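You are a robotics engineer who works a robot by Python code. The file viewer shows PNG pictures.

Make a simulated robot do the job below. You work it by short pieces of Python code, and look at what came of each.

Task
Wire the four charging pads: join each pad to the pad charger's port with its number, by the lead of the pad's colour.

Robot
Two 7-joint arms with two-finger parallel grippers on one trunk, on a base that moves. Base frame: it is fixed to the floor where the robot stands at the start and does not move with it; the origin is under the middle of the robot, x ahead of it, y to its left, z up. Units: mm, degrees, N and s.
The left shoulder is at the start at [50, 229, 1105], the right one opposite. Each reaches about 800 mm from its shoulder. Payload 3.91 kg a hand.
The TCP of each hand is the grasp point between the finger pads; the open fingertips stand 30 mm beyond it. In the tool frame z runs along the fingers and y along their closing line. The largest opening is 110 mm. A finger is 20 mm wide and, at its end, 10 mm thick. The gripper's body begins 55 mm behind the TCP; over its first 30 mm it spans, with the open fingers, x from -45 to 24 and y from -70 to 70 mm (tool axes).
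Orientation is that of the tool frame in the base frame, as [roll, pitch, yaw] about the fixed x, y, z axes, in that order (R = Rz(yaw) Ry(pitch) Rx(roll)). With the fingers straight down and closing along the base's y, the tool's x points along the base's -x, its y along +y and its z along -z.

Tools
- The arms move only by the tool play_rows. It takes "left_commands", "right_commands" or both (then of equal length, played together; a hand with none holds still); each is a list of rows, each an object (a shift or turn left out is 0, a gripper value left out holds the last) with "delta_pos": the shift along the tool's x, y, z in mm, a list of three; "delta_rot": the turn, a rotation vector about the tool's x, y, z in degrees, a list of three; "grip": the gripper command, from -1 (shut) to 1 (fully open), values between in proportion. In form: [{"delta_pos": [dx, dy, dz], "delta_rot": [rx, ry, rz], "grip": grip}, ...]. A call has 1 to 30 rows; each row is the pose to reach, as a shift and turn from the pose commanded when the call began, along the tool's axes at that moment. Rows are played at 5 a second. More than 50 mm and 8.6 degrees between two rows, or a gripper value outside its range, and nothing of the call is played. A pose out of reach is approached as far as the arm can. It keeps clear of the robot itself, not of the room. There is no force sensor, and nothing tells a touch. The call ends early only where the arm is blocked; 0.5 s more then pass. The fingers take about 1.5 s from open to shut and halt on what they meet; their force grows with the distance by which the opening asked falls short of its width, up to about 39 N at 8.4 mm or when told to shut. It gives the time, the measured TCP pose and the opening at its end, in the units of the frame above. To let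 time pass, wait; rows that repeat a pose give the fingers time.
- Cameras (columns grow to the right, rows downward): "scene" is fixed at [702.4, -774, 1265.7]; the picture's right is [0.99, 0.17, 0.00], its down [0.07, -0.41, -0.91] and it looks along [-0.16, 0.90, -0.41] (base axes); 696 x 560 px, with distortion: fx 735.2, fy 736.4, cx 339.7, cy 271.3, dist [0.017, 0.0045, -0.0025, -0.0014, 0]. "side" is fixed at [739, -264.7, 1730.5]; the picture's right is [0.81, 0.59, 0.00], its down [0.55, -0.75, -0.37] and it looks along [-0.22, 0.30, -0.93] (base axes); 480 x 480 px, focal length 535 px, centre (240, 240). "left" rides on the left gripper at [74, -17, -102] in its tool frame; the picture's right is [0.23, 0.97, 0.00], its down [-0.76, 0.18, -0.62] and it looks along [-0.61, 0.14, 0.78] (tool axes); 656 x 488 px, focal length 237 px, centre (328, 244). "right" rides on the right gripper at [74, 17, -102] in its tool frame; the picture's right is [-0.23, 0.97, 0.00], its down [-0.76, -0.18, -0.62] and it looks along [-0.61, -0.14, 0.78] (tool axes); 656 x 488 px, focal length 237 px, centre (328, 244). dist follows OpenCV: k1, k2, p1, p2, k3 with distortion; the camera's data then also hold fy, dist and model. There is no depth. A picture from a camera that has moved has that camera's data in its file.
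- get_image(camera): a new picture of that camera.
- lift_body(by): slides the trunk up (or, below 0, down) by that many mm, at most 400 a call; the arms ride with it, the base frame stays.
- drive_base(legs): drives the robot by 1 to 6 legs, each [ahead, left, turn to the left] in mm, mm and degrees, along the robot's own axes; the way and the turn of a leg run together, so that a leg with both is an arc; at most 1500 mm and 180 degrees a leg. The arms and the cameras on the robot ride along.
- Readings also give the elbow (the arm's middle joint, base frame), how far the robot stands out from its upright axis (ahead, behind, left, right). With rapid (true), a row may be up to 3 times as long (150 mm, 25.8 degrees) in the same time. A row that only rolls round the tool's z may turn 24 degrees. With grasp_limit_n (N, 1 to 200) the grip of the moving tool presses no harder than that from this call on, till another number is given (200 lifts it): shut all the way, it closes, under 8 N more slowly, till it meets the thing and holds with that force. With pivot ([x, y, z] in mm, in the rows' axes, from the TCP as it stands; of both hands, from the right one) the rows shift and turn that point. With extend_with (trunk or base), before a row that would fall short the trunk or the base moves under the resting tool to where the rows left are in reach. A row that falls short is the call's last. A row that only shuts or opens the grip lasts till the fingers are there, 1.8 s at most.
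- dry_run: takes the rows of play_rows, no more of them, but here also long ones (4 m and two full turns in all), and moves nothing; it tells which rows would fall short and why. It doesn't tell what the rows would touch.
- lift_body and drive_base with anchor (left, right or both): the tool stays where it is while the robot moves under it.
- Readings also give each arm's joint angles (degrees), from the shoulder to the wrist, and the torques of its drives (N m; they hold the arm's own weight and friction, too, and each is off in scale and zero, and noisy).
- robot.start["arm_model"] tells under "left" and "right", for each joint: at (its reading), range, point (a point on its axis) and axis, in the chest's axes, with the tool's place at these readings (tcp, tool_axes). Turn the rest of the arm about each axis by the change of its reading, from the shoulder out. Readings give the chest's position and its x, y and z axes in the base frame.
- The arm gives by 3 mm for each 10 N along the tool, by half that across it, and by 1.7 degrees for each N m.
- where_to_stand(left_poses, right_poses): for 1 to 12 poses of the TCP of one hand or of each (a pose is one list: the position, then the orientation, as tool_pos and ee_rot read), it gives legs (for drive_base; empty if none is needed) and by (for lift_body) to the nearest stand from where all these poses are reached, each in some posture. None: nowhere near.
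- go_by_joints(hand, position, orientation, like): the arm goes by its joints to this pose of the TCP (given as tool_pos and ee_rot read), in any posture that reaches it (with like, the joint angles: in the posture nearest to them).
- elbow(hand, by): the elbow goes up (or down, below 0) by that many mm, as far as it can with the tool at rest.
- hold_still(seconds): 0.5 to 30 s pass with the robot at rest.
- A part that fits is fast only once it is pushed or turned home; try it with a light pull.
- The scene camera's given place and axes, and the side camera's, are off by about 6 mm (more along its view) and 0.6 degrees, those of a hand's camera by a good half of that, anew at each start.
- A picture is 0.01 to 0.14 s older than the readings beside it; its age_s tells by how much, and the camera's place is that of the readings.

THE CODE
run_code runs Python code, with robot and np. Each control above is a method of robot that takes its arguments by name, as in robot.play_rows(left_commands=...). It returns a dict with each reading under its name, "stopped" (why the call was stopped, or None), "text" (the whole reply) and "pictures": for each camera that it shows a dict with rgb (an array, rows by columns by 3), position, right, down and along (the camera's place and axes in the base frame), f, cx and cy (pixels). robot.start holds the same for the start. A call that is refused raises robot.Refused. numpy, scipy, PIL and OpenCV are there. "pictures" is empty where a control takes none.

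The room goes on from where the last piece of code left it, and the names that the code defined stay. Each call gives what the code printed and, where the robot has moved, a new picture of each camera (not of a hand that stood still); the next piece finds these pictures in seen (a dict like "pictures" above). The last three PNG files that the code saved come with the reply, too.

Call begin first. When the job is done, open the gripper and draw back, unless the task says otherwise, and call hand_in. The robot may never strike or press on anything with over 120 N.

Request:
begin()

```text
The code runs in /workdir/runs/start0.
time_s: 0.0
left_tool_pos: [394.1, 138.2, 1139.0]
left_ee_rot: [180.0, 0.1, -179.9]
left_width: 110.0
left_joint angles: [112.7, 35.8, -76.5, 100.7, -65.3, 111.6, -107.9]
left_joint torques: [12.33, -0.16, 4.16, -1.01, 0.06, -0.15, 0.13]
left_elbow: [291.8, 392.6, 1210.4]
right_tool_pos: [357.1, -214.0, 1048.7]
right_ee_rot: [-180.0, 0.0, -180.0]
right_width: 110.2
right_joint angles: [87.2, 52.1, -59.2, 121.0, -75.9, 115.2, -108.3]
right_joint torques: [11.02, 0.17, 4.84, -1.25, -0.03, -0.02, -0.03]
right_elbow: [253.7, -462.1, 1107.4]
trunk travel left (down, up): [-325.0, 178.0]
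robot x, y, heading: [2.2, -2.6, 0.0]
stands out: [438.0, 295.0, 460.0, 532.0]
chest position: [-0.5, -0.4, 1105.1]
chest axes: [[1.0, 0.0, 0.0], [0.0, 1.0, 0.0], [0.0, 0.0, 1.0]]
at 0 s; pictures: scene, right, left, side
```

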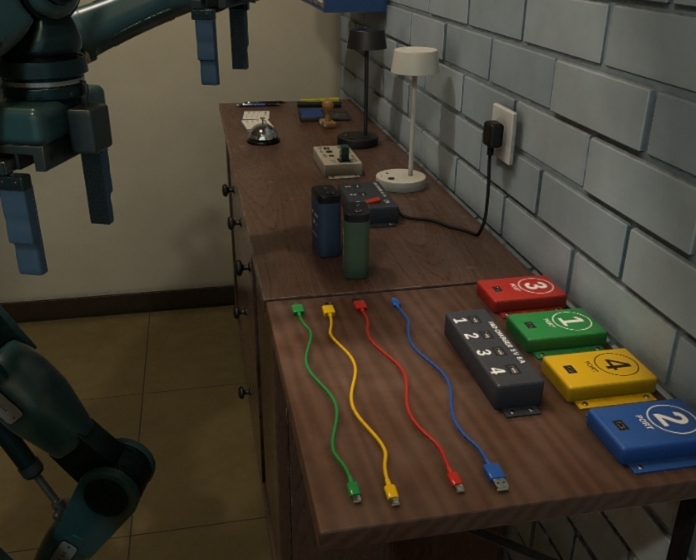

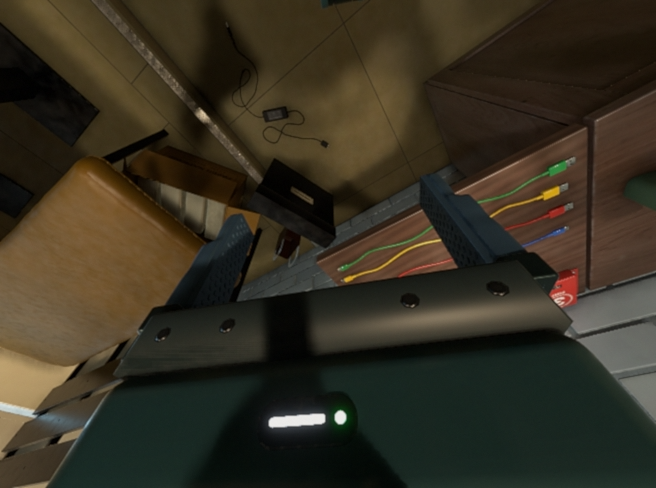

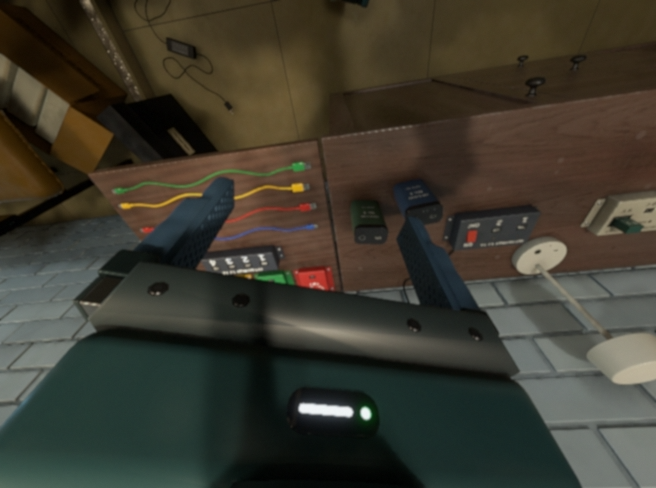

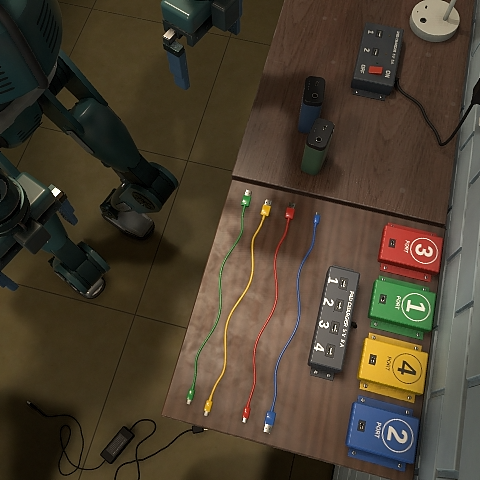

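```python
import numpy as np, cv2, json
from PIL import Image
print({k:(v if k not in('pictures','text') else '...') for k,v in robot.start.items()})
P=robot.start['pictures']
for k,v in P.items():
    print(k,{a:(b if a!='rgb' else b.shape) for a,b in v.items()})
def crop(img,box,s,name):
    x0,y0,x1,y1=box
    im=Image.fromarray(img[y0:y1,x0:x1]).resize((int((x1-x0)*s),int((y1-y0)*s)),Image.LANCZOS)
    im.save(name)
crop(P['side']['rgb'],(160,170,460,480),4,'a.png')
crop(P['scene']['rgb'],(270,260,696,540),3,'b.png')
```

```text
{'stopped': None, 'text': '...', 'time_s': 0.0, 'left_tool_pos': [394.1, 138.2, 1139.0], 'left_ee_rot': [180.0, 0.1, -179.9], 'left_width': 110.0, 'left_joint angles': [112.7, 35.8, -76.5, 100.7, -65.3, 111.6, -107.9], 'left_joint torques': [12.33, -0.16, 4.16, -1.01, 0.06, -0.15, 0.13], 'left_elbow': [291.8, 392.6, 1210.4], 'right_tool_pos': [357.1, -214.0, 1048.7], 'right_ee_rot': [-180.0, 0.0, -180.0], 'right_width': 110.2, 'right_joint angles': [87.2, 52.1, -59.2, 121.0, -75.9, 115.2, -108.3], 'right_joint torques': [11.02, 0.17, 4.84, -1.25, -0.03, -0.02, -0.03], 'right_elbow': [253.7, -462.1, 1107.4], 'trunk travel left (down, up)': [-325.0, 178.0], 'robot x, y, heading': [2.2, -2.6, 0.0], 'stands out': [438.0, 295.0, 460.0, 532.0], 'chest position': [-0.5, -0.4, 1105.1], 'chest axes': [[1.0, 0.0, 0.0], [0.0, 1.0, 0.0], [0.0, 0.0, 1.0]], 'pictures': '...', 'arm_model': {'left': {'at': [112.73, 35.8, -76.51, 100.75, -65.31, 111.61, -107.94], 'range': [[-66.0, 170.0], [-23.0, 147.0], [-147.0, 147.0], [2.0, 144.0], [-164.0, 164.0], [-115.0, 115.0], [-172.0, 172.0]], 'point': [[50.0, 164.6, 0.0], [50.0, 229.0, 0.0], [119.6, 283.4, 29.1], [290.6, 394.6, 105.8], [334.5, 318.3, 149.0], [393.2, 137.9, 224.3], [393.2, 137.9, 169.3]], 'axis': [[0.0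, -1.0, 0.0], [-0.3864, 0.0, 0.9224], [-0.7481, -0.585, -0.3134], [0.5015, -0.1892, -0.8442], [-0.2875, 0.8839, -0.3688], [0.9509, 0.3095, 0.0007], [-0.0009, 0.0004, 1.0]], 'slides': [False, False, False, False, False, False, False], 'tcp': [393.3, 137.9, 34.3], 'tool_axes': [[-1.0, -0.0016, -0.0009], [-0.0016, 1.0, -0.0004], [0.0009, -0.0004, -1.0]]}, 'right': {'at': [87.22, 52.1, -59.22, 121.04, -75.85, 115.16, -108.35], 'range': [[-66.0, 170.0], [-23.0, 147.0], [-147.0, 147.0], [2.0, 144.0], [-164.0, 164.0], [-115.0, 115.0], [-172.0, 172.0]], 'point': [[50.0, -164.6, 0.0], [50.0, -229.0, 0.0], [107.1, -302.4, -2.8], [254.3, -463.0, 0.3], [299.4, -388.6, 45.6], [357.5, -213.4, 132.3], [357.5, -213.4, 77.3]], 'axis': [[0.0, -1.0, 0.0], [-0.0485, 0.0, -0.9988], [0.6136, -0.789, -0.0298], [-0.3616, -0.3144, 0.8777], [0.285, 0.8591, 0.4251], [-0.9492, 0.3147, 0.0002], [-0.0002, 0.0, -1.0]], 'slides': [False, False, False, False, False, False, False], 'tcp': [357.5, -213.4, -57.7], 'tool_axes': [[-1.0, 0.0, 0.0002], [0.0, 1.0, 0.0], [-0.0002, 0.0, -1.0]]}}}
scene {'position': array([ 702.4, -774. , 1265.7]), 'right': array([0.9853, 0.1709, 0.    ]), 'down': array([ 0.0705, -0.4067, -0.9108]), 'along': array([-0.1556,  0.8974, -0.4128]), 'f': 735.2, 'cx': 339.7, 'cy': 271.3, 'fy': 736.4, 'dist': array([ 0.017 ,  0.0045, -0.0025, -0.0014,  0.    ]), 'model': 'radial', 'age_s': 0.114, 'rgb': (560, 696, 3)}
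right {'position': array([ 284.1, -195.6, 1148.2]), 'right': array([ 2.265e-01,  9.741e-01, -5.000e-04]), 'down': array([ 0.7621, -0.177 ,  0.6229]), 'along': array([ 0.6066, -0.1414, -0.7824]), 'f': 236.8, 'cx': 328.0, 'cy': 244.0, 'age_s': 0.027, 'rgb': (488, 656, 3)}
left {'position': array([ 320.4,  120.7, 1239.5]), 'right': array([-2.279e-01,  9.737e-01,  5.000e-04]), 'down': array([0.7608, 0.1777, 0.6242]), 'along': array([ 0.6077,  0.1427, -0.7813]), 'f': 236.8, 'cx': 328.0, 'cy': 244.0, 'age_s': 0.018, 'rgb': (488, 656, 3)}
side {'position': array([ 739. , -264.7, 1730.5]), 'right': array([0.8085, 0.5885, 0.    ]), 'down': array([ 0.5458, -0.7499, -0.3738]), 'along': array([-0.22  ,  0.3022, -0.9275]), 'f': 535.3, 'cx': 240.0, 'cy': 240.0, 'age_s': 0.081, 'rgb': (480, 480, 3)}
at 0 s; pictures: a.png, b.png
```

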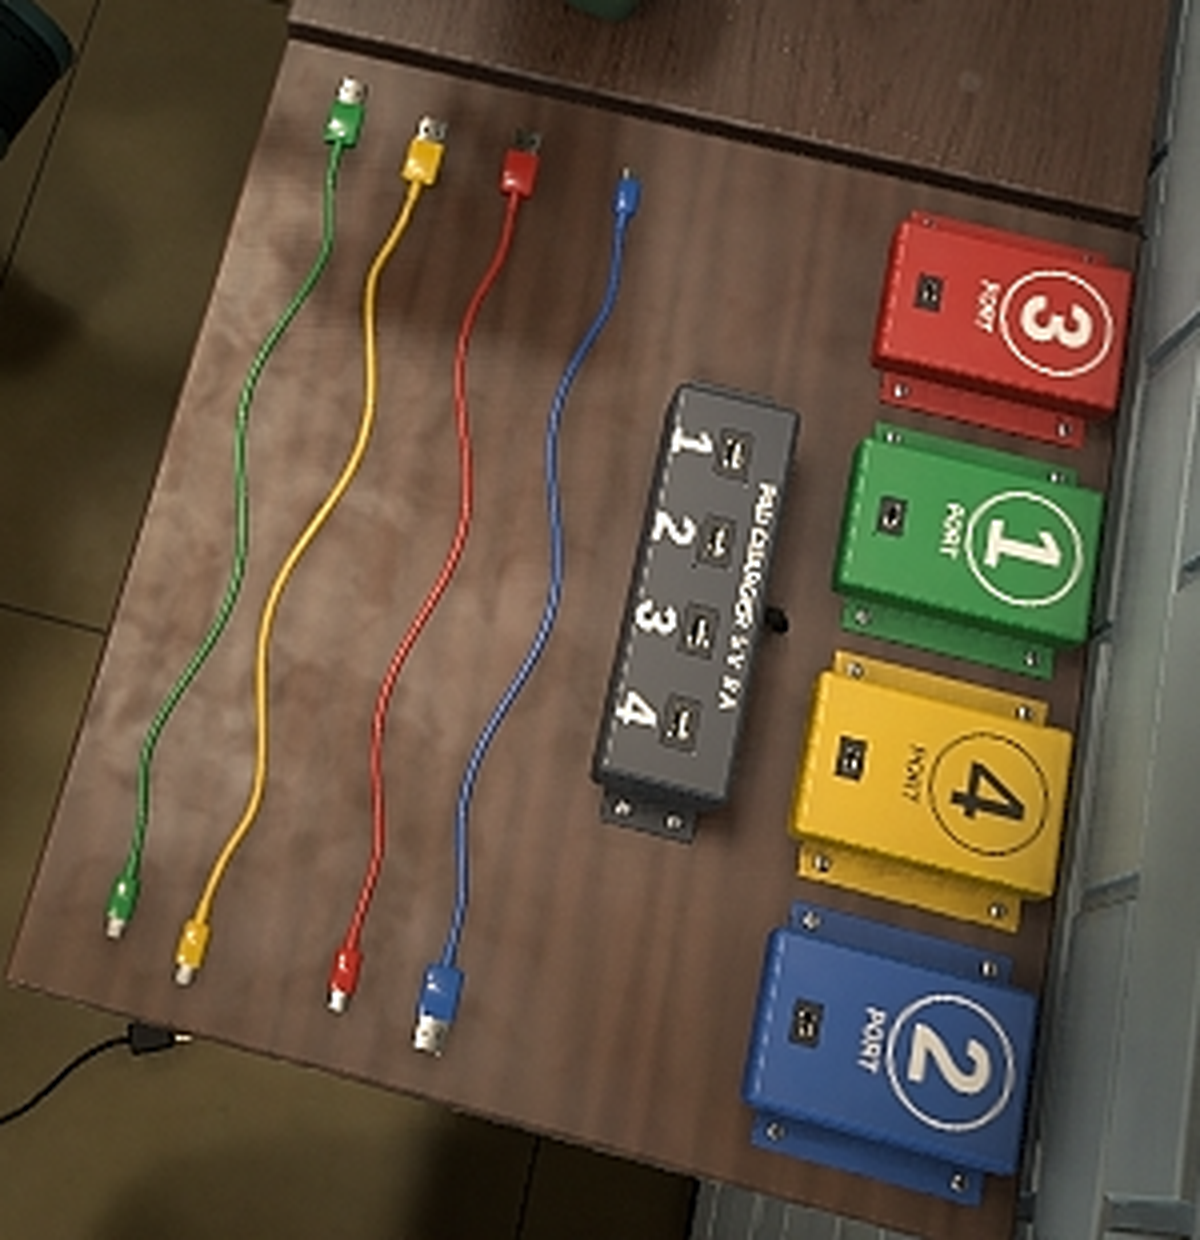

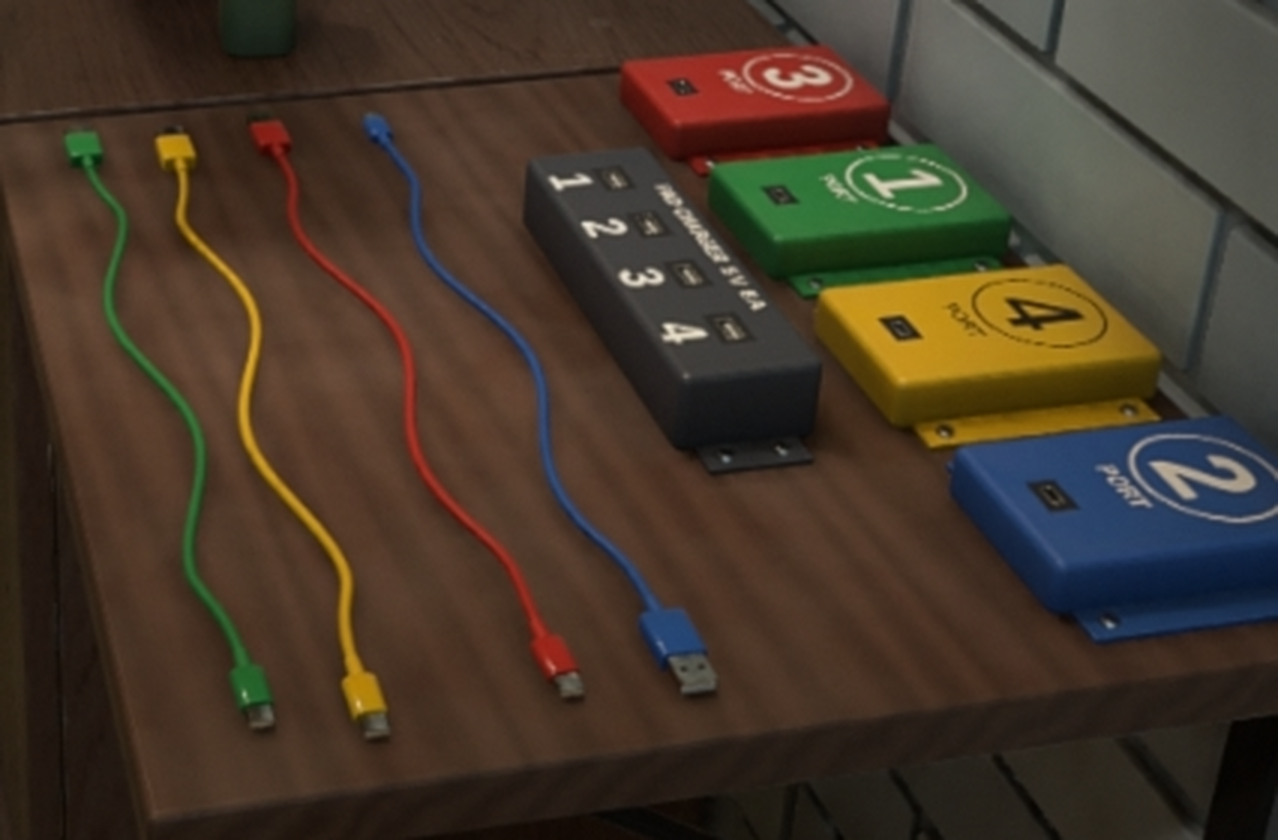

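```python
from scipy.spatial.transform import Rotation as Rot
def ray(c,u,v):
    f=c['f'];fy=c.get('fy',f)
    if 'dist' in c and c['dist'] is not None:
        K=np.array([[f,0,c['cx']],[0,fy,c['cy']],[0,0,1.]])
        x,y=cv2.undistortPoints(np.array([[[u,v]]],float),K,np.array(c['dist'],float))[0,0]
    else:
        x,y=(u-c['cx'])/f,(v-c['cy'])/fy
    d=x*np.array(c['right'])+y*np.array(c['down'])+np.array(c['along'])
    return np.array(c['position'],float),d/np.linalg.norm(d)
def proj(c,p):
    q=np.array(p,float)-c['position']
    X,Y,Z=q@c['right'],q@c['down'],q@c['along']
    x,y=X/Z,Y/Z
    if 'dist' in c and c['dist'] is not None:
        k1,k2,p1,p2,k3=c['dist'];r2=x*x+y*y
        s=1+k1*r2+k2*r2*r2+k3*r2**3
        x,y=x*s+2*p1*x*y+p2*(r2+2*x*x),y*s+p1*(r2+2*y*y)+2*p2*x*y
    return np.array([c['cx']+c['f']*x,c['cy']+c.get('fy',c['f'])*y])
def tri(rs):
    A=np.zeros((3,3));b=np.zeros(3)
    for o,d in rs:
        M=np.eye(3)-np.outer(d,d);A+=M;b+=M@o
    p=np.linalg.solve(A,b)
    return p,[round(float(np.linalg.norm(np.cross(p-o,d))),2) for o,d in rs]
def onz(c,u,v,z):
    o,d=ray(c,u,v);return o+d*(z-o[2])/d[2]
np.set_printoptions(precision=2,suppress=True,linewidth=150)
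A=lambda x,y:(160+x/4-0.375,170+y/4-0.375)
B=lambda x,y:(270+x/3-0.33,260+y/3-0.33)
pts={'gA':((343,124),(83,147)),'yA':((424,162),(175,148)),'rA':((518,173),(269,134)),'bC':((626,197),(377,127)),
'gC':((122,892),(250,686)),'yC':((192,941),(363,692)),'rC':((344,971),(553,656)),'bA':((440,988),(671,634)),
'p1':((734,454),(612,178)),'p2':((717,541),(648,224)),'p3':((699,630),(687,274)),'p4':((681,722),(731,328)),
'padR':((929,293),(681,87)),'padG':((891,516),(779,195)),'padY':((850,759),(900,327)),'padB':((806,1022),(1052,495)),
'corner':((6,982),(152,822)),'screwB':((775,1131),(1107,621)),'screwC':((624,808),(727,456))}
for k,(a,b) in pts.items():
    print(k,*tri([ray(P['side'],*A(*a)),ray(P['scene'],*B(*b))]))
```

```text
gA [483.46 112.03 797.46] [5.57, 5.57]
yA [526.16 118.51 797.19] [5.03, 5.03]
rA [566.43 140.2  797.12] [5.54, 5.54]
bC [614.99 161.18 794.46] [5.73, 5.73]
gC [ 617.12 -234.21  794.93] [4.49, 4.49]
yC [ 652.86 -232.79  796.48] [4.13, 4.13]
rC [ 710.93 -205.24  795.91] [3.82, 3.82]
bA [ 747.64 -187.36  795.38] [4.35, 4.35]
p1 [724.5   71.21 823.91] [4.7, 4.7]
p2 [739.37  33.16 824.01] [4.59, 4.59]
p3 [754.07  -4.68 823.94] [4.66, 4.66]
p4 [769.16 -42.5  824.1 ] [4.89, 4.89]
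padR [756.4  195.28 810.45] [5.23, 5.23]
padG [795.97  92.44 810.83] [4.95, 4.95]
padY [835.59 -10.61 811.84] [4.58, 4.58]
padB [ 875.15 -112.34  811.5 ] [4.26, 4.26]
corner [ 598.38 -291.25  790.07] [3.19, 3.19]
screwB [ 889.07 -152.61  792.24] [3.77, 3.77]
screwC [769.62 -80.26 792.66] [4.49, 4.49]
at 0 s; pictures: none, as the robot has not moved
```

```python
import time
c=P['right']
for nm,(u,v),z in [('seat corner',(88,160),450),('seat corner2',(215,245),450),('seat c3',(40,362),450),('box',(300,200),100),('carton',(140,165),200),('pole',(110,10),0),('pole2',(255,175),0),('adapter',(275,114),0),('mat',(95,110),0),('tablecorner',(317,259),790)]:
    print(nm,onz(c,u,v,z))
crop(P['right']['rgb'],(0,0,656,400),2,'a.png')
crop(P['left']['rgb'],(0,0,656,400),2,'b.png')
print([m for m in dir(robot) if not m.startswith('_')])
```

```text
seat corner [ 358.39 -937.68  450.  ]
seat corner2 [ 733.49 -739.26  450.  ]
seat c3 [ 1337.03 -2290.4    450.  ]
box [ 795.56 -456.68  100.  ]
carton [  449.38 -1015.33   200.  ]
pole [  -7.58 -904.87    0.  ]
pole2 [ 659.04 -660.38    0.  ]
adapter [ 424.55 -463.44    0.  ]
mat [  236.   -1207.47     0.  ]
tablecorner [ 594.78 -291.    790.  ]
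['Refused', 'start']
at 0 s; pictures: a.png, b.png
```

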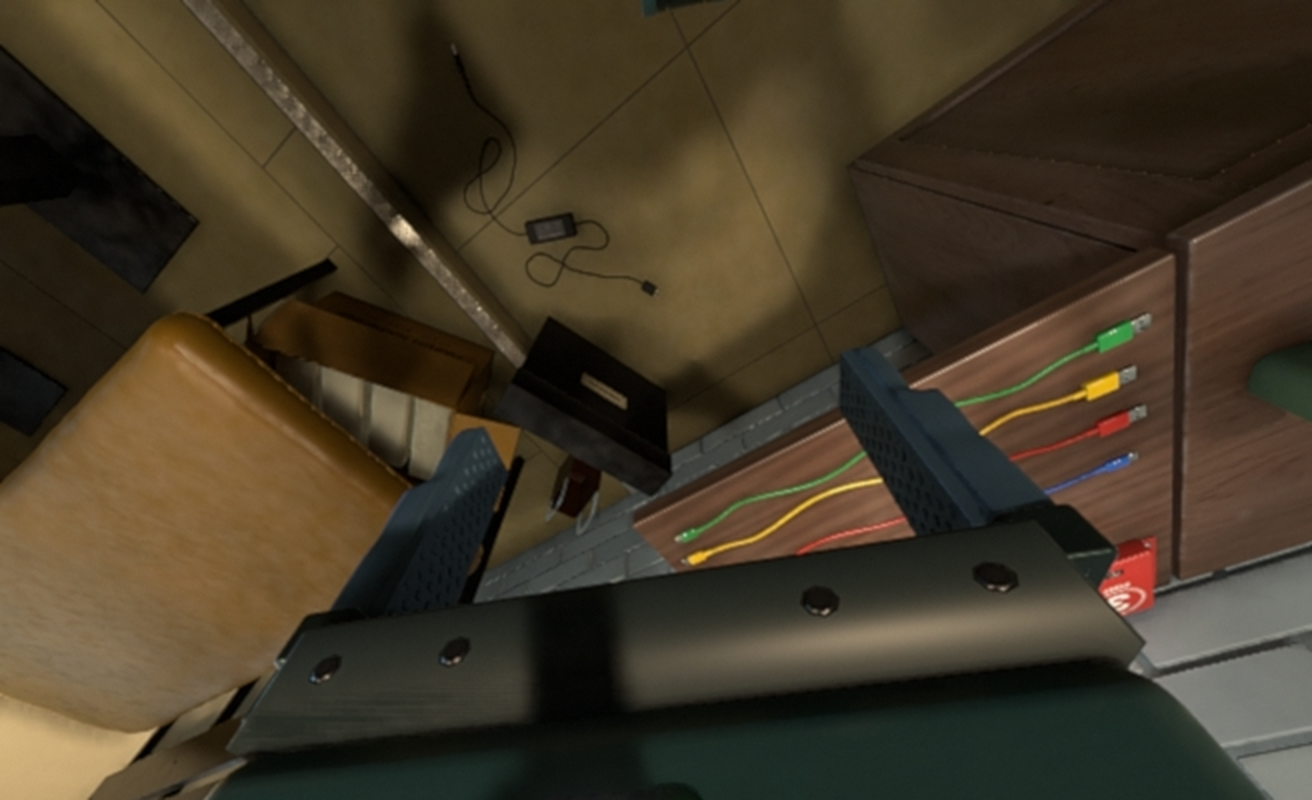

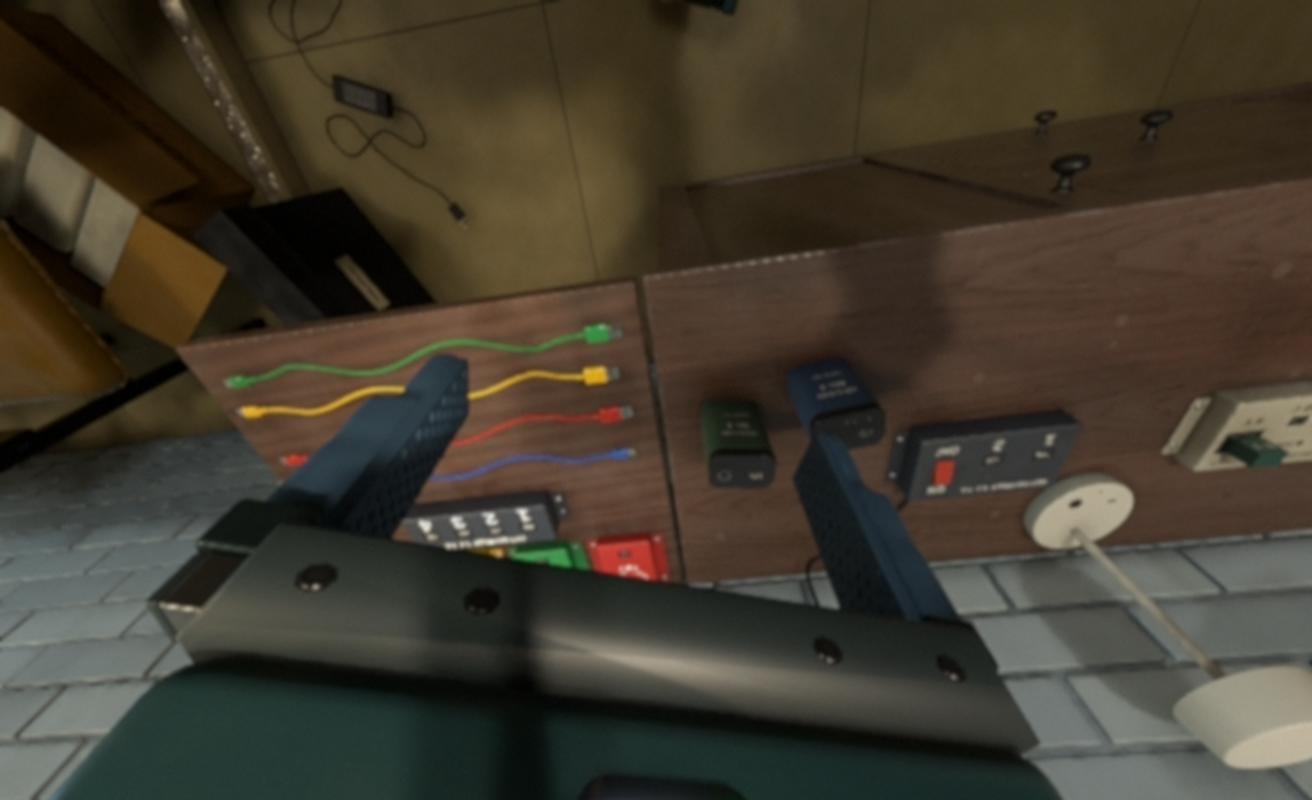

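```python
TH=np.radians(21.1)
U=np.array([np.cos(TH),np.sin(TH),0]);V=np.array([-np.sin(TH),np.cos(TH),0]);Z=np.array([0,0,1.])
TF=np.array([U,V,Z]).T
def T(p): return TF.T@np.array(p,float)   # base -> table
def W(p): return TF@np.array(p,float)     # table -> base
c=P['side']
for nm,(u,v),z in [('Lfoot toe',(152,230),20),('Lfoot toe2',(135,239),20),('Lfoot heel',(103,205),20),('Rfoot toe',(100,295),20),('Lknee',(178,190),450),('cord end',(28,402),0),('loop',(62,460),0),('loopb',(82,432),0),('adapter',(118,443),0),('loop2',(150,422),0),('plug',(205,430),0)]:
    p=onz(c,u,v,z);print(nm,p,T(p))
c=P['right']
for nm,(u,v),z in [('cab corner',(428,82),0),('cord end',(226,22),0),('plug',(326,145),0),('box',(275,159),0),('box2',(333,196),0)]:
    p=onz(c,u,v,z);print(nm,p,T(p))
crop(P['side']['rgb'],(0,0,260,480),3,'a.png')
```

```text
Lfoot toe [ 64.27 143.11  20.  ] [111.48 110.37  20.  ]
Lfoot toe2 [38.4  82.58 20.  ] [65.55 63.22 20.  ]
Lfoot heel [-137.23  115.29   20.  ] [-86.53 156.96  20.  ]
Rfoot toe [  74.26 -138.55   20.  ] [  19.41 -155.99   20.  ]
Lknee [215.91 171.54 450.  ] [263.19  82.31 450.  ]
cord end [ 115.36 -527.14    0.  ] [ -82.14 -533.32    0.  ]
loop [ 315.58 -587.53    0.  ] [  82.91 -661.75    0.  ]
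loopb [ 310.49 -493.69    0.  ] [ 111.94 -572.37    0.  ]
adapter [ 419.71 -452.93    0.  ] [ 228.52 -573.66    0.  ]
loop2 [ 459.45 -349.55    0.  ] [ 302.81 -491.51    0.  ]
plug [ 609.83 -268.7     0.  ] [ 472.21 -470.22    0.  ]
cab corner [455.92 175.86   0.  ] [488.66  -0.06   0.  ]
cord end [ 111.44 -527.62    0.  ] [ -85.97 -532.37    0.  ]
plug [ 599.08 -278.87    0.  ] [ 458.52 -475.84    0.  ]
box [ 606.4  -533.35    0.  ] [ 373.74 -715.89    0.  ]
box2 [ 861.44 -302.95    0.  ] [ 694.63 -592.75    0.  ]
at 0 s; pictures: a.png
```

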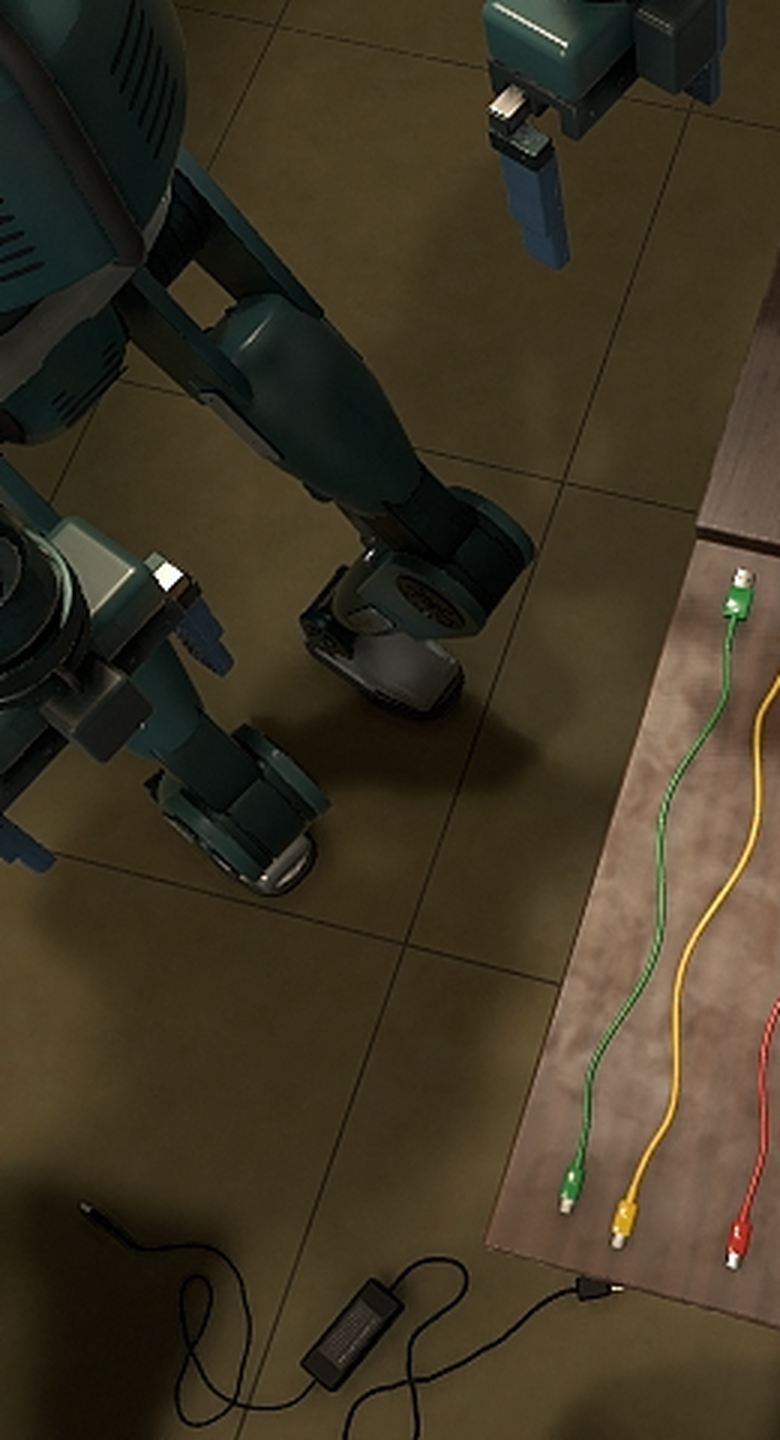

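```python
def show(r):
    for k in ('time_s','stopped','left_tool_pos','left_ee_rot','left_width','right_tool_pos','right_ee_rot','right_width','robot x, y, heading','stands out','chest position'):
        if k in r: print(k,r[k])
tgt=W([180,-250,0]);print(tgt)
d=tgt-np.array([2.2,-2.6,0])
dl=T(d)
r=robot.drive_base(legs=[[0,0,21.1],[0,float(dl[1]),0],[float(dl[0]),0,0]])
print(r['text']);LAST=r
```

```text
[ 257.93 -168.44    0.  ]
time_s: 5.1
left_tool_pos: [567.3, 108.8, 1138.2]
left_ee_rot: [180.0, 0.0, -159.3]
left_width: 110.0
left_joint angles: [112.7, 35.8, -76.5, 100.7, -65.3, 111.6, -107.9]
left_joint torques: [12.41, 0.18, 4.32, -1.14, 0.03, -0.13, 0.11]
left_elbow: [378.6, 315.0, 1212.8]
right_tool_pos: [657.0, -232.5, 1048.5]
right_ee_rot: [180.0, 0.1, -159.4]
right_width: 110.2
right_joint angles: [87.2, 52.1, -59.2, 121.0, -75.9, 115.2, -108.3]
right_joint torques: [11.06, 0.48, 4.85, -1.31, -0.02, -0.03, -0.04]
right_elbow: [644.9, -505.6, 1105.2]
trunk travel left (down, up): [-325.0, 178.0]
robot x, y, heading: [242.6, -163.3, 20.5]
stands out: [439.0, 295.0, 460.0, 532.0]
chest position: [248.3, -158.1, 1104.9]
chest axes: [[0.936, 0.352, -0.0005], [-0.352, 0.936, 0.0], [0.0005, 0.0001, 1.0]]
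at 5 s; pictures: scene, right, left, side
```

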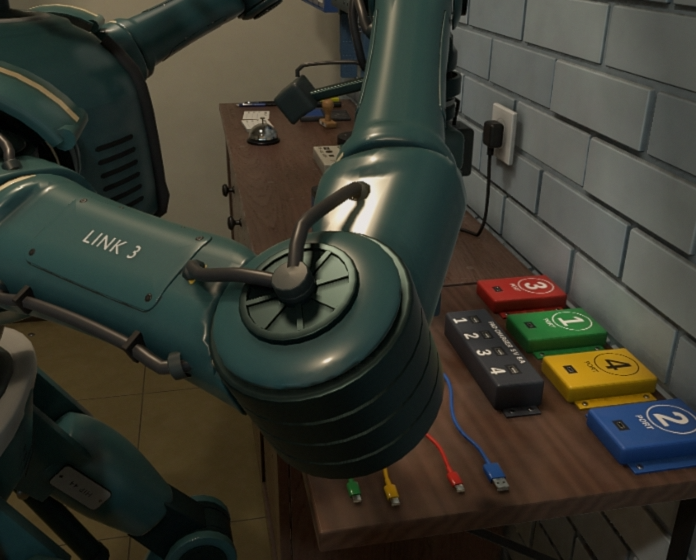

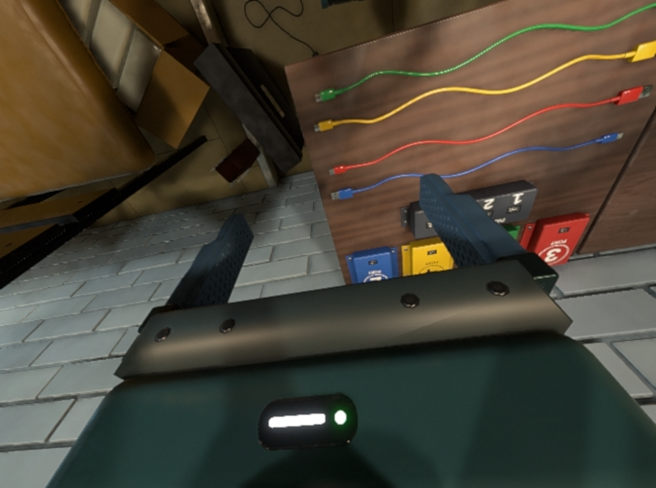

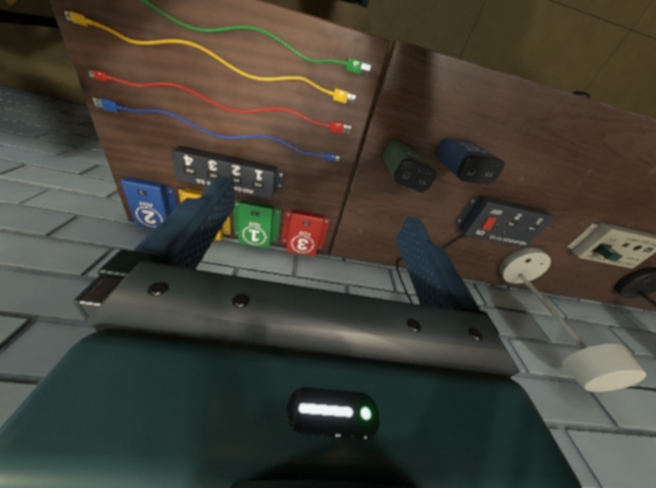

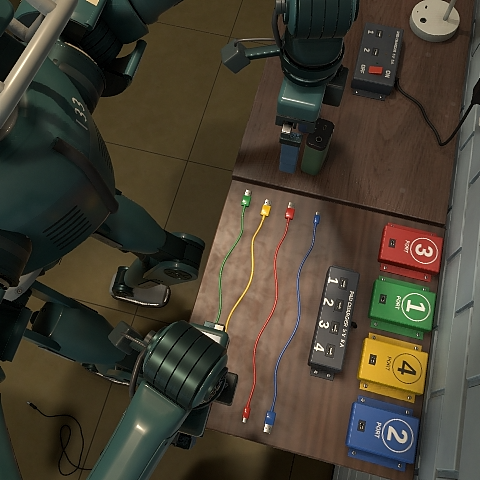

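```python
def Rrpy(a): return Rot.from_euler('xyz',a,degrees=True).as_matrix()
def pose(h,r=None):
    r=r or LAST
    return T(r[h+'_tool_pos']),TF.T@Rrpy(r[h+'_ee_rot'])
def nrm(v): v=np.array(v,float);return v/np.linalg.norm(v)
def Rzx(z,x):
    z=nrm(z);x=np.array(x,float);x=nrm(x-z*(x@z));return np.array([x,np.cross(z,x),z]).T
def RZ(a): return Rot.from_euler('z',a,degrees=True).as_matrix()
def RY(a): return Rot.from_euler('y',a,degrees=True).as_matrix()
def RX(a): return Rot.from_euler('x',a,degrees=True).as_matrix()
def tilt(th,yaw=0,flip=False):
    # fingers lean th deg from straight down toward table heading yaw; camera behind/below (or on top if flip)
    t=np.radians(th);R=RZ(yaw)@Rzx([np.sin(t),0,-np.cos(t)],[-np.cos(t),0,-np.sin(t)])
    return R@RZ(180) if flip else R
CMD={h:pose(h) for h in('left','right')}
def interp(p0,R0,way,sp,ra):
    out=[]
    for p,R in way:
        p=np.array(p,float);rv=Rot.from_matrix(R0.T@R).as_rotvec()
        n=max(1,int(np.ceil(max(np.linalg.norm(p-p0)/sp,np.degrees(np.linalg.norm(rv))/ra))))
        for i in range(1,n+1): out.append((p0+(p-p0)*i/n,R0@Rot.from_rotvec(rv*i/n).as_matrix()))
        p0,R0=p,R
    return out
def torows(p0,R0,poses,grip=None):
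    rows=[]
    for p,R in poses:
        d={'delta_pos':[float(x) for x in R0.T@(p-p0)],'delta_rot':[float(x) for x in Rot.from_matrix(R0.T@R).as_rotvec(degrees=True)]}
        if grip is not None:d['grip']=float(grip)
        rows.append(d)
    return rows
def play(h,poses,grip=None,**kw):
    global LAST
    for i in range(0,len(poses),30):
        ch=poses[i:i+30]
        r=robot.play_rows(**{h+'_commands':torows(*CMD[h],ch,grip)},**kw);LAST=r
        if r['stopped']:
            print('STOPPED',r['stopped']);CMD[h]=pose(h);return r
        CMD[h]=ch[-1]
    return r
def go(h,way,sp=30,ra=7,grip=None,sync=True,**kw):
    if isinstance(way,tuple): way=[way]
    if sync: CMD[h]=pose(h)
    return play(h,interp(*CMD[h],way,sp,ra),grip,**kw)
def dry(h,way,sp=45,ra=8):
    if isinstance(way,tuple): way=[way]
    p0,R0=pose(h)
    return robot.dry_run(**{h+'_commands':torows(p0,R0,[(np.array(p,float),R) for p,R in way])})['text']
def st(h):
    p,R=pose(h);pc,Rc=CMD[h]
    print(h,'p',p,'err',p-pc,'rot err',Rot.from_matrix(R@Rc.T).as_rotvec(degrees=True),'w',LAST[h+'_width'],'q',LAST[h+'_joint angles'],'elb',T(LAST[h+'_elbow']))
def camT(c):
    c=dict(c)
    for k in('position','right','down','along'): c[k]=T(c[k])
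    return c
def pic(cam):
    r=robot.get_image(camera=cam);c=camT(r['pictures'][cam])
    return c
CAMP={'left':np.array([74,-17,-102.]),'right':np.array([74,17,-102.])}
st('left');st('right')
r=robot.get_image(camera='right');print(r.keys());print(r['text'])
print(dry('right',([690,-255,885],tilt(-15))))
```

```text
left p [ 568.43 -102.72 1138.2 ] err [0. 0. 0.] rot err [0. 0. 0.] w 110.0 q [112.7, 35.8, -76.5, 100.7, -65.3, 111.6, -107.9] elb [ 466.62  157.59 1212.8 ]
right p [ 529.25 -453.43 1048.5 ] err [0. 0. 0.] rot err [0. 0. 0.] w 110.2 q [87.2, 52.1, -59.2, 121.0, -75.9, 115.2, -108.3] elb [ 419.65 -703.86 1105.2 ]
dict_keys(['stopped', 'text', 'taken', 'pictures'])
taken
every row is in reach
at 5 s; pictures: scene, side
```

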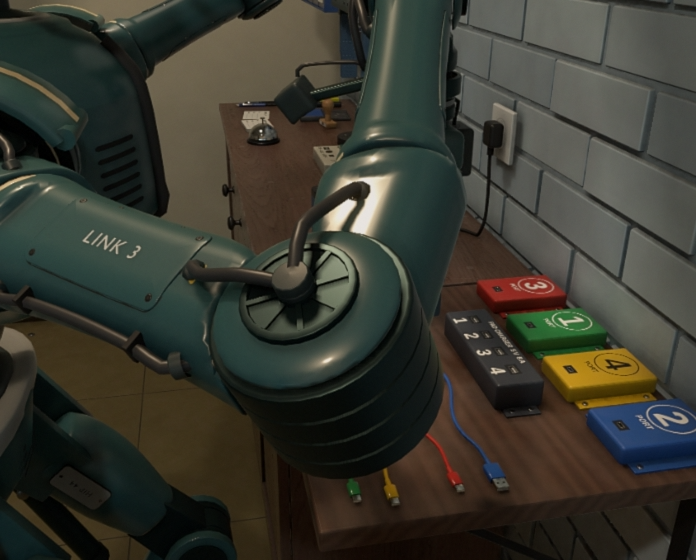

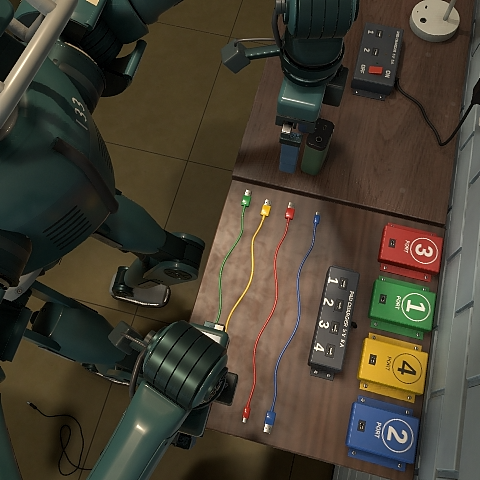

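```python
r=go('right',[([700,-300,950],tilt(0)),([760,-255,885],tilt(0))])
st('right')
c=pic('right');VIEWS=[c]
crop(c['rgb'],(130,0,530,220),3.5,'a.png')
```

```text
right p [ 759.36 -254.32  880.6 ] err [-0.64  0.68 -4.4 ] rot err [-0.1  0.5  0. ] w 110.2 q [86.3, -0.2, -89.0, 44.3, -93.1, 88.5, -135.9] elb [ 530.15 -448.31 1082.1 ]
at 8 s; pictures: scene, right, side, a.png
```

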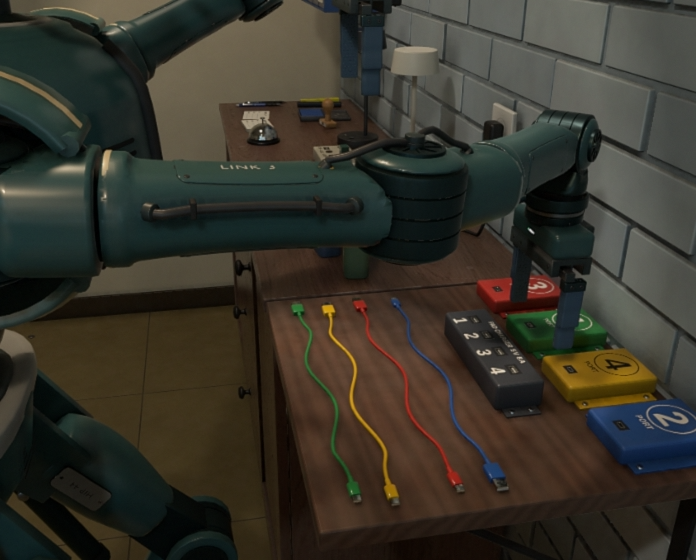

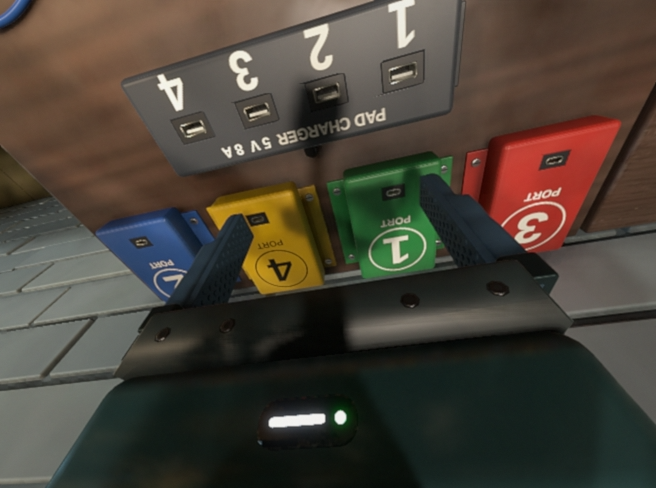

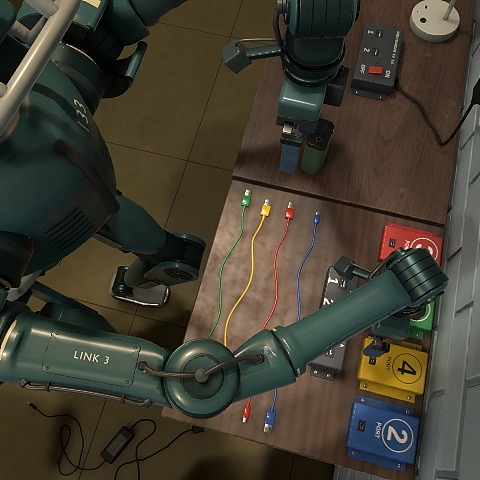

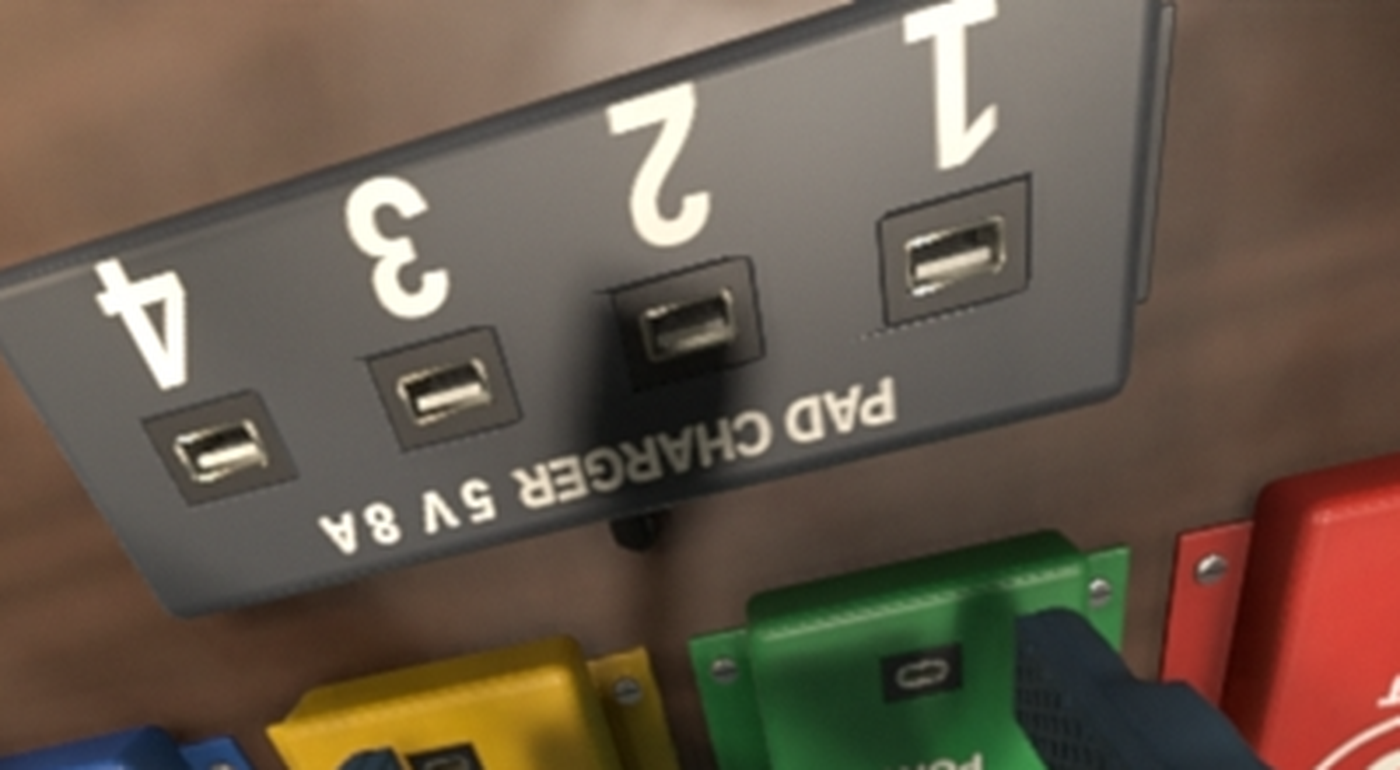

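```python
def settle(h,p,R,n=2,tol=0.3):
    p=np.array(p,float)
    for i in range(n):
        pm,Rm=pose(h)
        if np.linalg.norm(pm-p)<tol and Rot.from_matrix(Rm.T@R).magnitude()<np.radians(0.2):break
        go(h,[(p,R),(p,R)])
def snap(h,n=1):
    cs=[pic(h) for i in range(n)]
    c=cs[0]
    if n>1:c['rgb']=np.mean([x['rgb'].astype(float) for x in cs],0).round().astype(np.uint8)
    if h in('left','right'): c['tool']=pose(h)
    c['name']=h
    return c
def projN(c,Pn):
    q=np.array(Pn,float)-c['position']
    X,Y,Zz=q@c['right'],q@c['down'],q@c['along']
    x,y=X/Zz,Y/Zz
    if 'dist' in c and c['dist'] is not None:
        k1,k2,p1,p2,k3=c['dist'];r2=x*x+y*y
        s=1+k1*r2+k2*r2*r2+k3*r2**3
        x,y=x*s+2*p1*x*y+p2*(r2+2*x*x),y*s+p1*(r2+2*y*y)+2*p2*x*y
    return np.stack([c['cx']+c['f']*x,c['cy']+c.get('fy',c['f'])*y],-1)
def ortho(c,cen,hu,hv,s,eu=(1,0,0),ev=(0,1,0)):
    # picture of the plane through cen; up = eu, left = ev ; s px per mm
    a=(np.arange(int(2*hu*s))+.5)/s-hu;b=(np.arange(int(2*hv*s))+.5)/s-hv
    Pn=np.array(cen,float)-a[:,None,None]*np.array(eu,float)-b[None,:,None]*np.array(ev,float)
    uv=projN(c,Pn).astype(np.float32)
    return cv2.remap(c['rgb'],uv[...,0],uv[...,1],cv2.INTER_CUBIC)
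def save(im,name): Image.fromarray(im).save(name)
settle('right',[765,-255,885],tilt(0));st('right');VIEWS.append(snap('right',3))
for p,R in [([765,-195,885],tilt(0)),([765,-310,885],tilt(0)),([760,-400,885],tilt(0))]:
    go('right',(p,R));settle('right',p,R);st('right');VIEWS.append(snap('right',3))
ims=[ortho(c,[702,-255,824],30,95,7) for c in VIEWS[1:4]]
save(np.vstack(ims),'a.png')
```

```text
right p [ 765.32 -255.54  885.8 ] err [ 0.32 -0.54  0.8 ] rot err [-0.2 -0.   0.2] w 110.2 q [86.9, -1.1, -88.9, 42.2, -93.2, 88.5, -137.2] elb [ 530.83 -441.28 1083.6 ]
right p [ 764.12 -196.13  884.2 ] err [-0.88 -1.13 -0.8 ] rot err [-0.3 -0.   0.1] w 110.2 q [86.9, -17.1, -89.0, 20.2, -93.0, 87.9, -143.2] elb [ 509.77 -359.2  1085.4 ]
right p [ 765.44 -311.33  884.6 ] err [ 0.44 -1.33 -0.4 ] rot err [-0.1 -0.1 -0. ] w 110.2 q [86.7, 9.2, -89.1, 52.1, -92.9, 88.3, -137.6] elb [ 529.68 -499.26 1083.9 ]
right p [ 759.42 -400.54  883.5 ] err [-0.58 -0.54 -1.5 ] rot err [ 0.2 -0.2 -0.4] w 110.2 q [86.4, 23.4, -88.8, 62.8, -92.8, 87.8, -140.7] elb [ 511.   -573.51 1085.3 ]
at 16 s; pictures: scene, right, side, a.png
```

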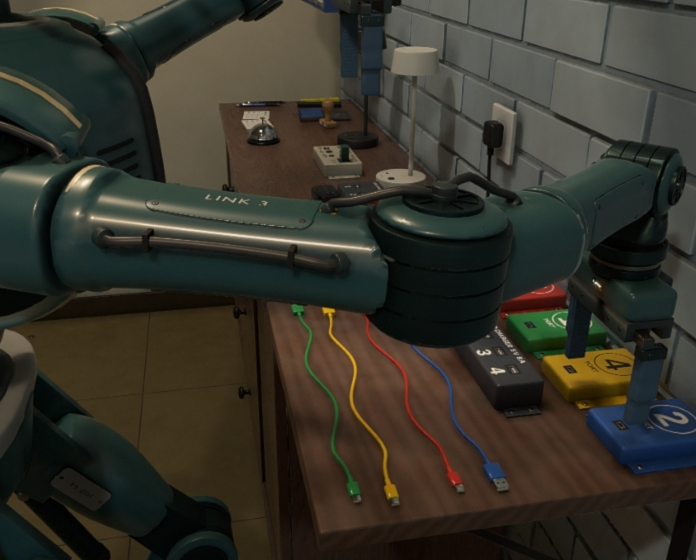

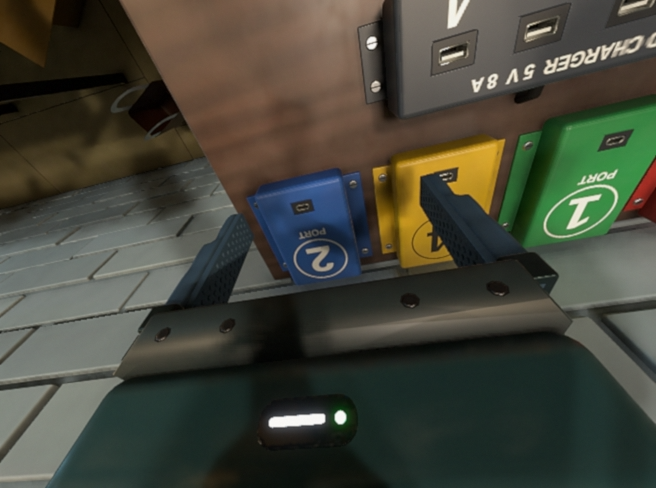

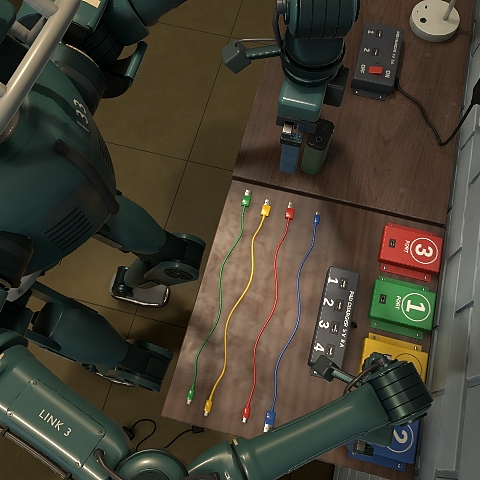

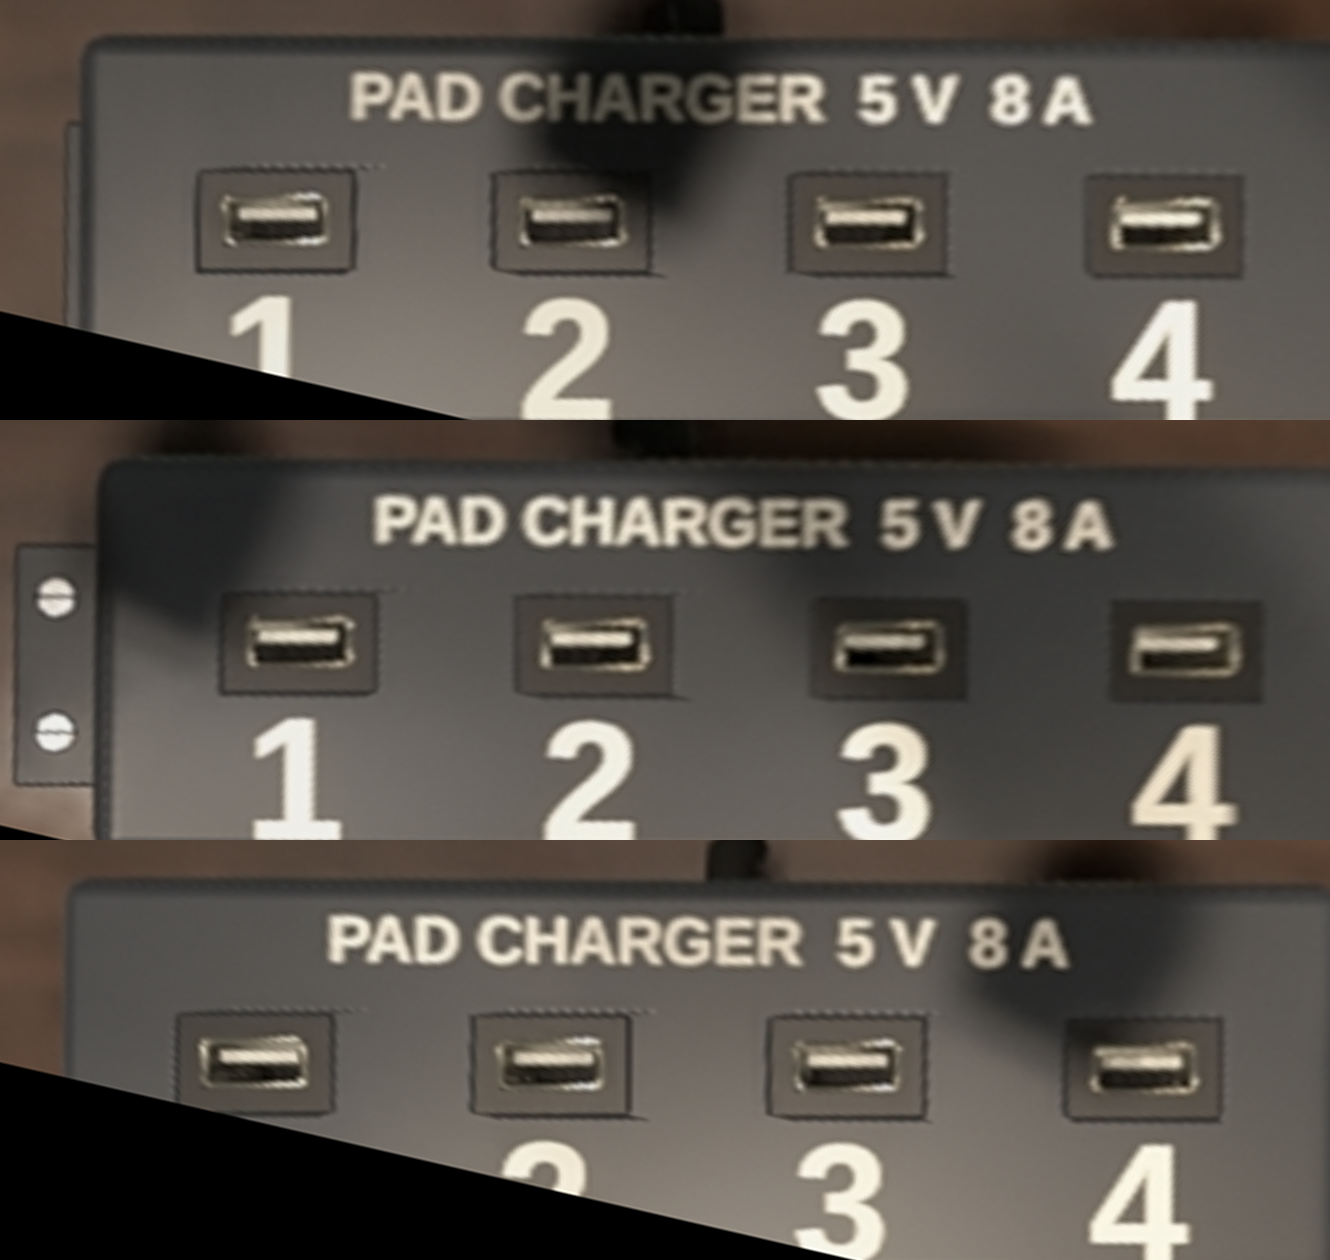

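```python
for p,R in [([690,-440,890],tilt(0)),([640,-430,870],tilt(0)),([590,-420,870],tilt(0))]:
    go('right',(p,R));settle('right',p,R,1);st('right');VIEWS.append(snap('right',3))
ims=[ortho(VIEWS[-3],[610,-440,803],45,45,7),ortho(VIEWS[-2],[590,-440,803],45,45,7)]
ims2=[ortho(VIEWS[-2],[630,-440,803],45,45,7),ortho(VIEWS[-1],[510,-440,803],45,45,7)]
save(np.vstack([np.hstack(ims),np.hstack(ims2)]),'a.png')
```

```text
right p [ 689.94 -440.62  890.6 ] err [-0.06 -0.62  0.6 ] rot err [-0.  -0.   0.1] w 110.2 q [86.5, 39.1, -88.6, 87.2, -92.8, 89.1, -132.5] elb [ 474.3  -650.56 1083.8 ]
right p [ 640.73 -428.7   870.2 ] err [0.73 1.3  0.2 ] rot err [-0.2  0.  -0. ] w 110.2 q [84.0, 43.3, -89.5, 99.9, -94.9, 87.3, -123.8] elb [ 456.26 -664.82 1078.2 ]
right p [ 591.39 -421.56  870.7 ] err [ 1.39 -1.56  0.7 ] rot err [-0.   0.3  0.1] w 110.2 q [83.3, 47.1, -89.5, 111.7, -95.6, 87.8, -115.8] elb [ 442.16 -681.9  1076.  ]
at 21 s; pictures: scene, right, side, a.png
```

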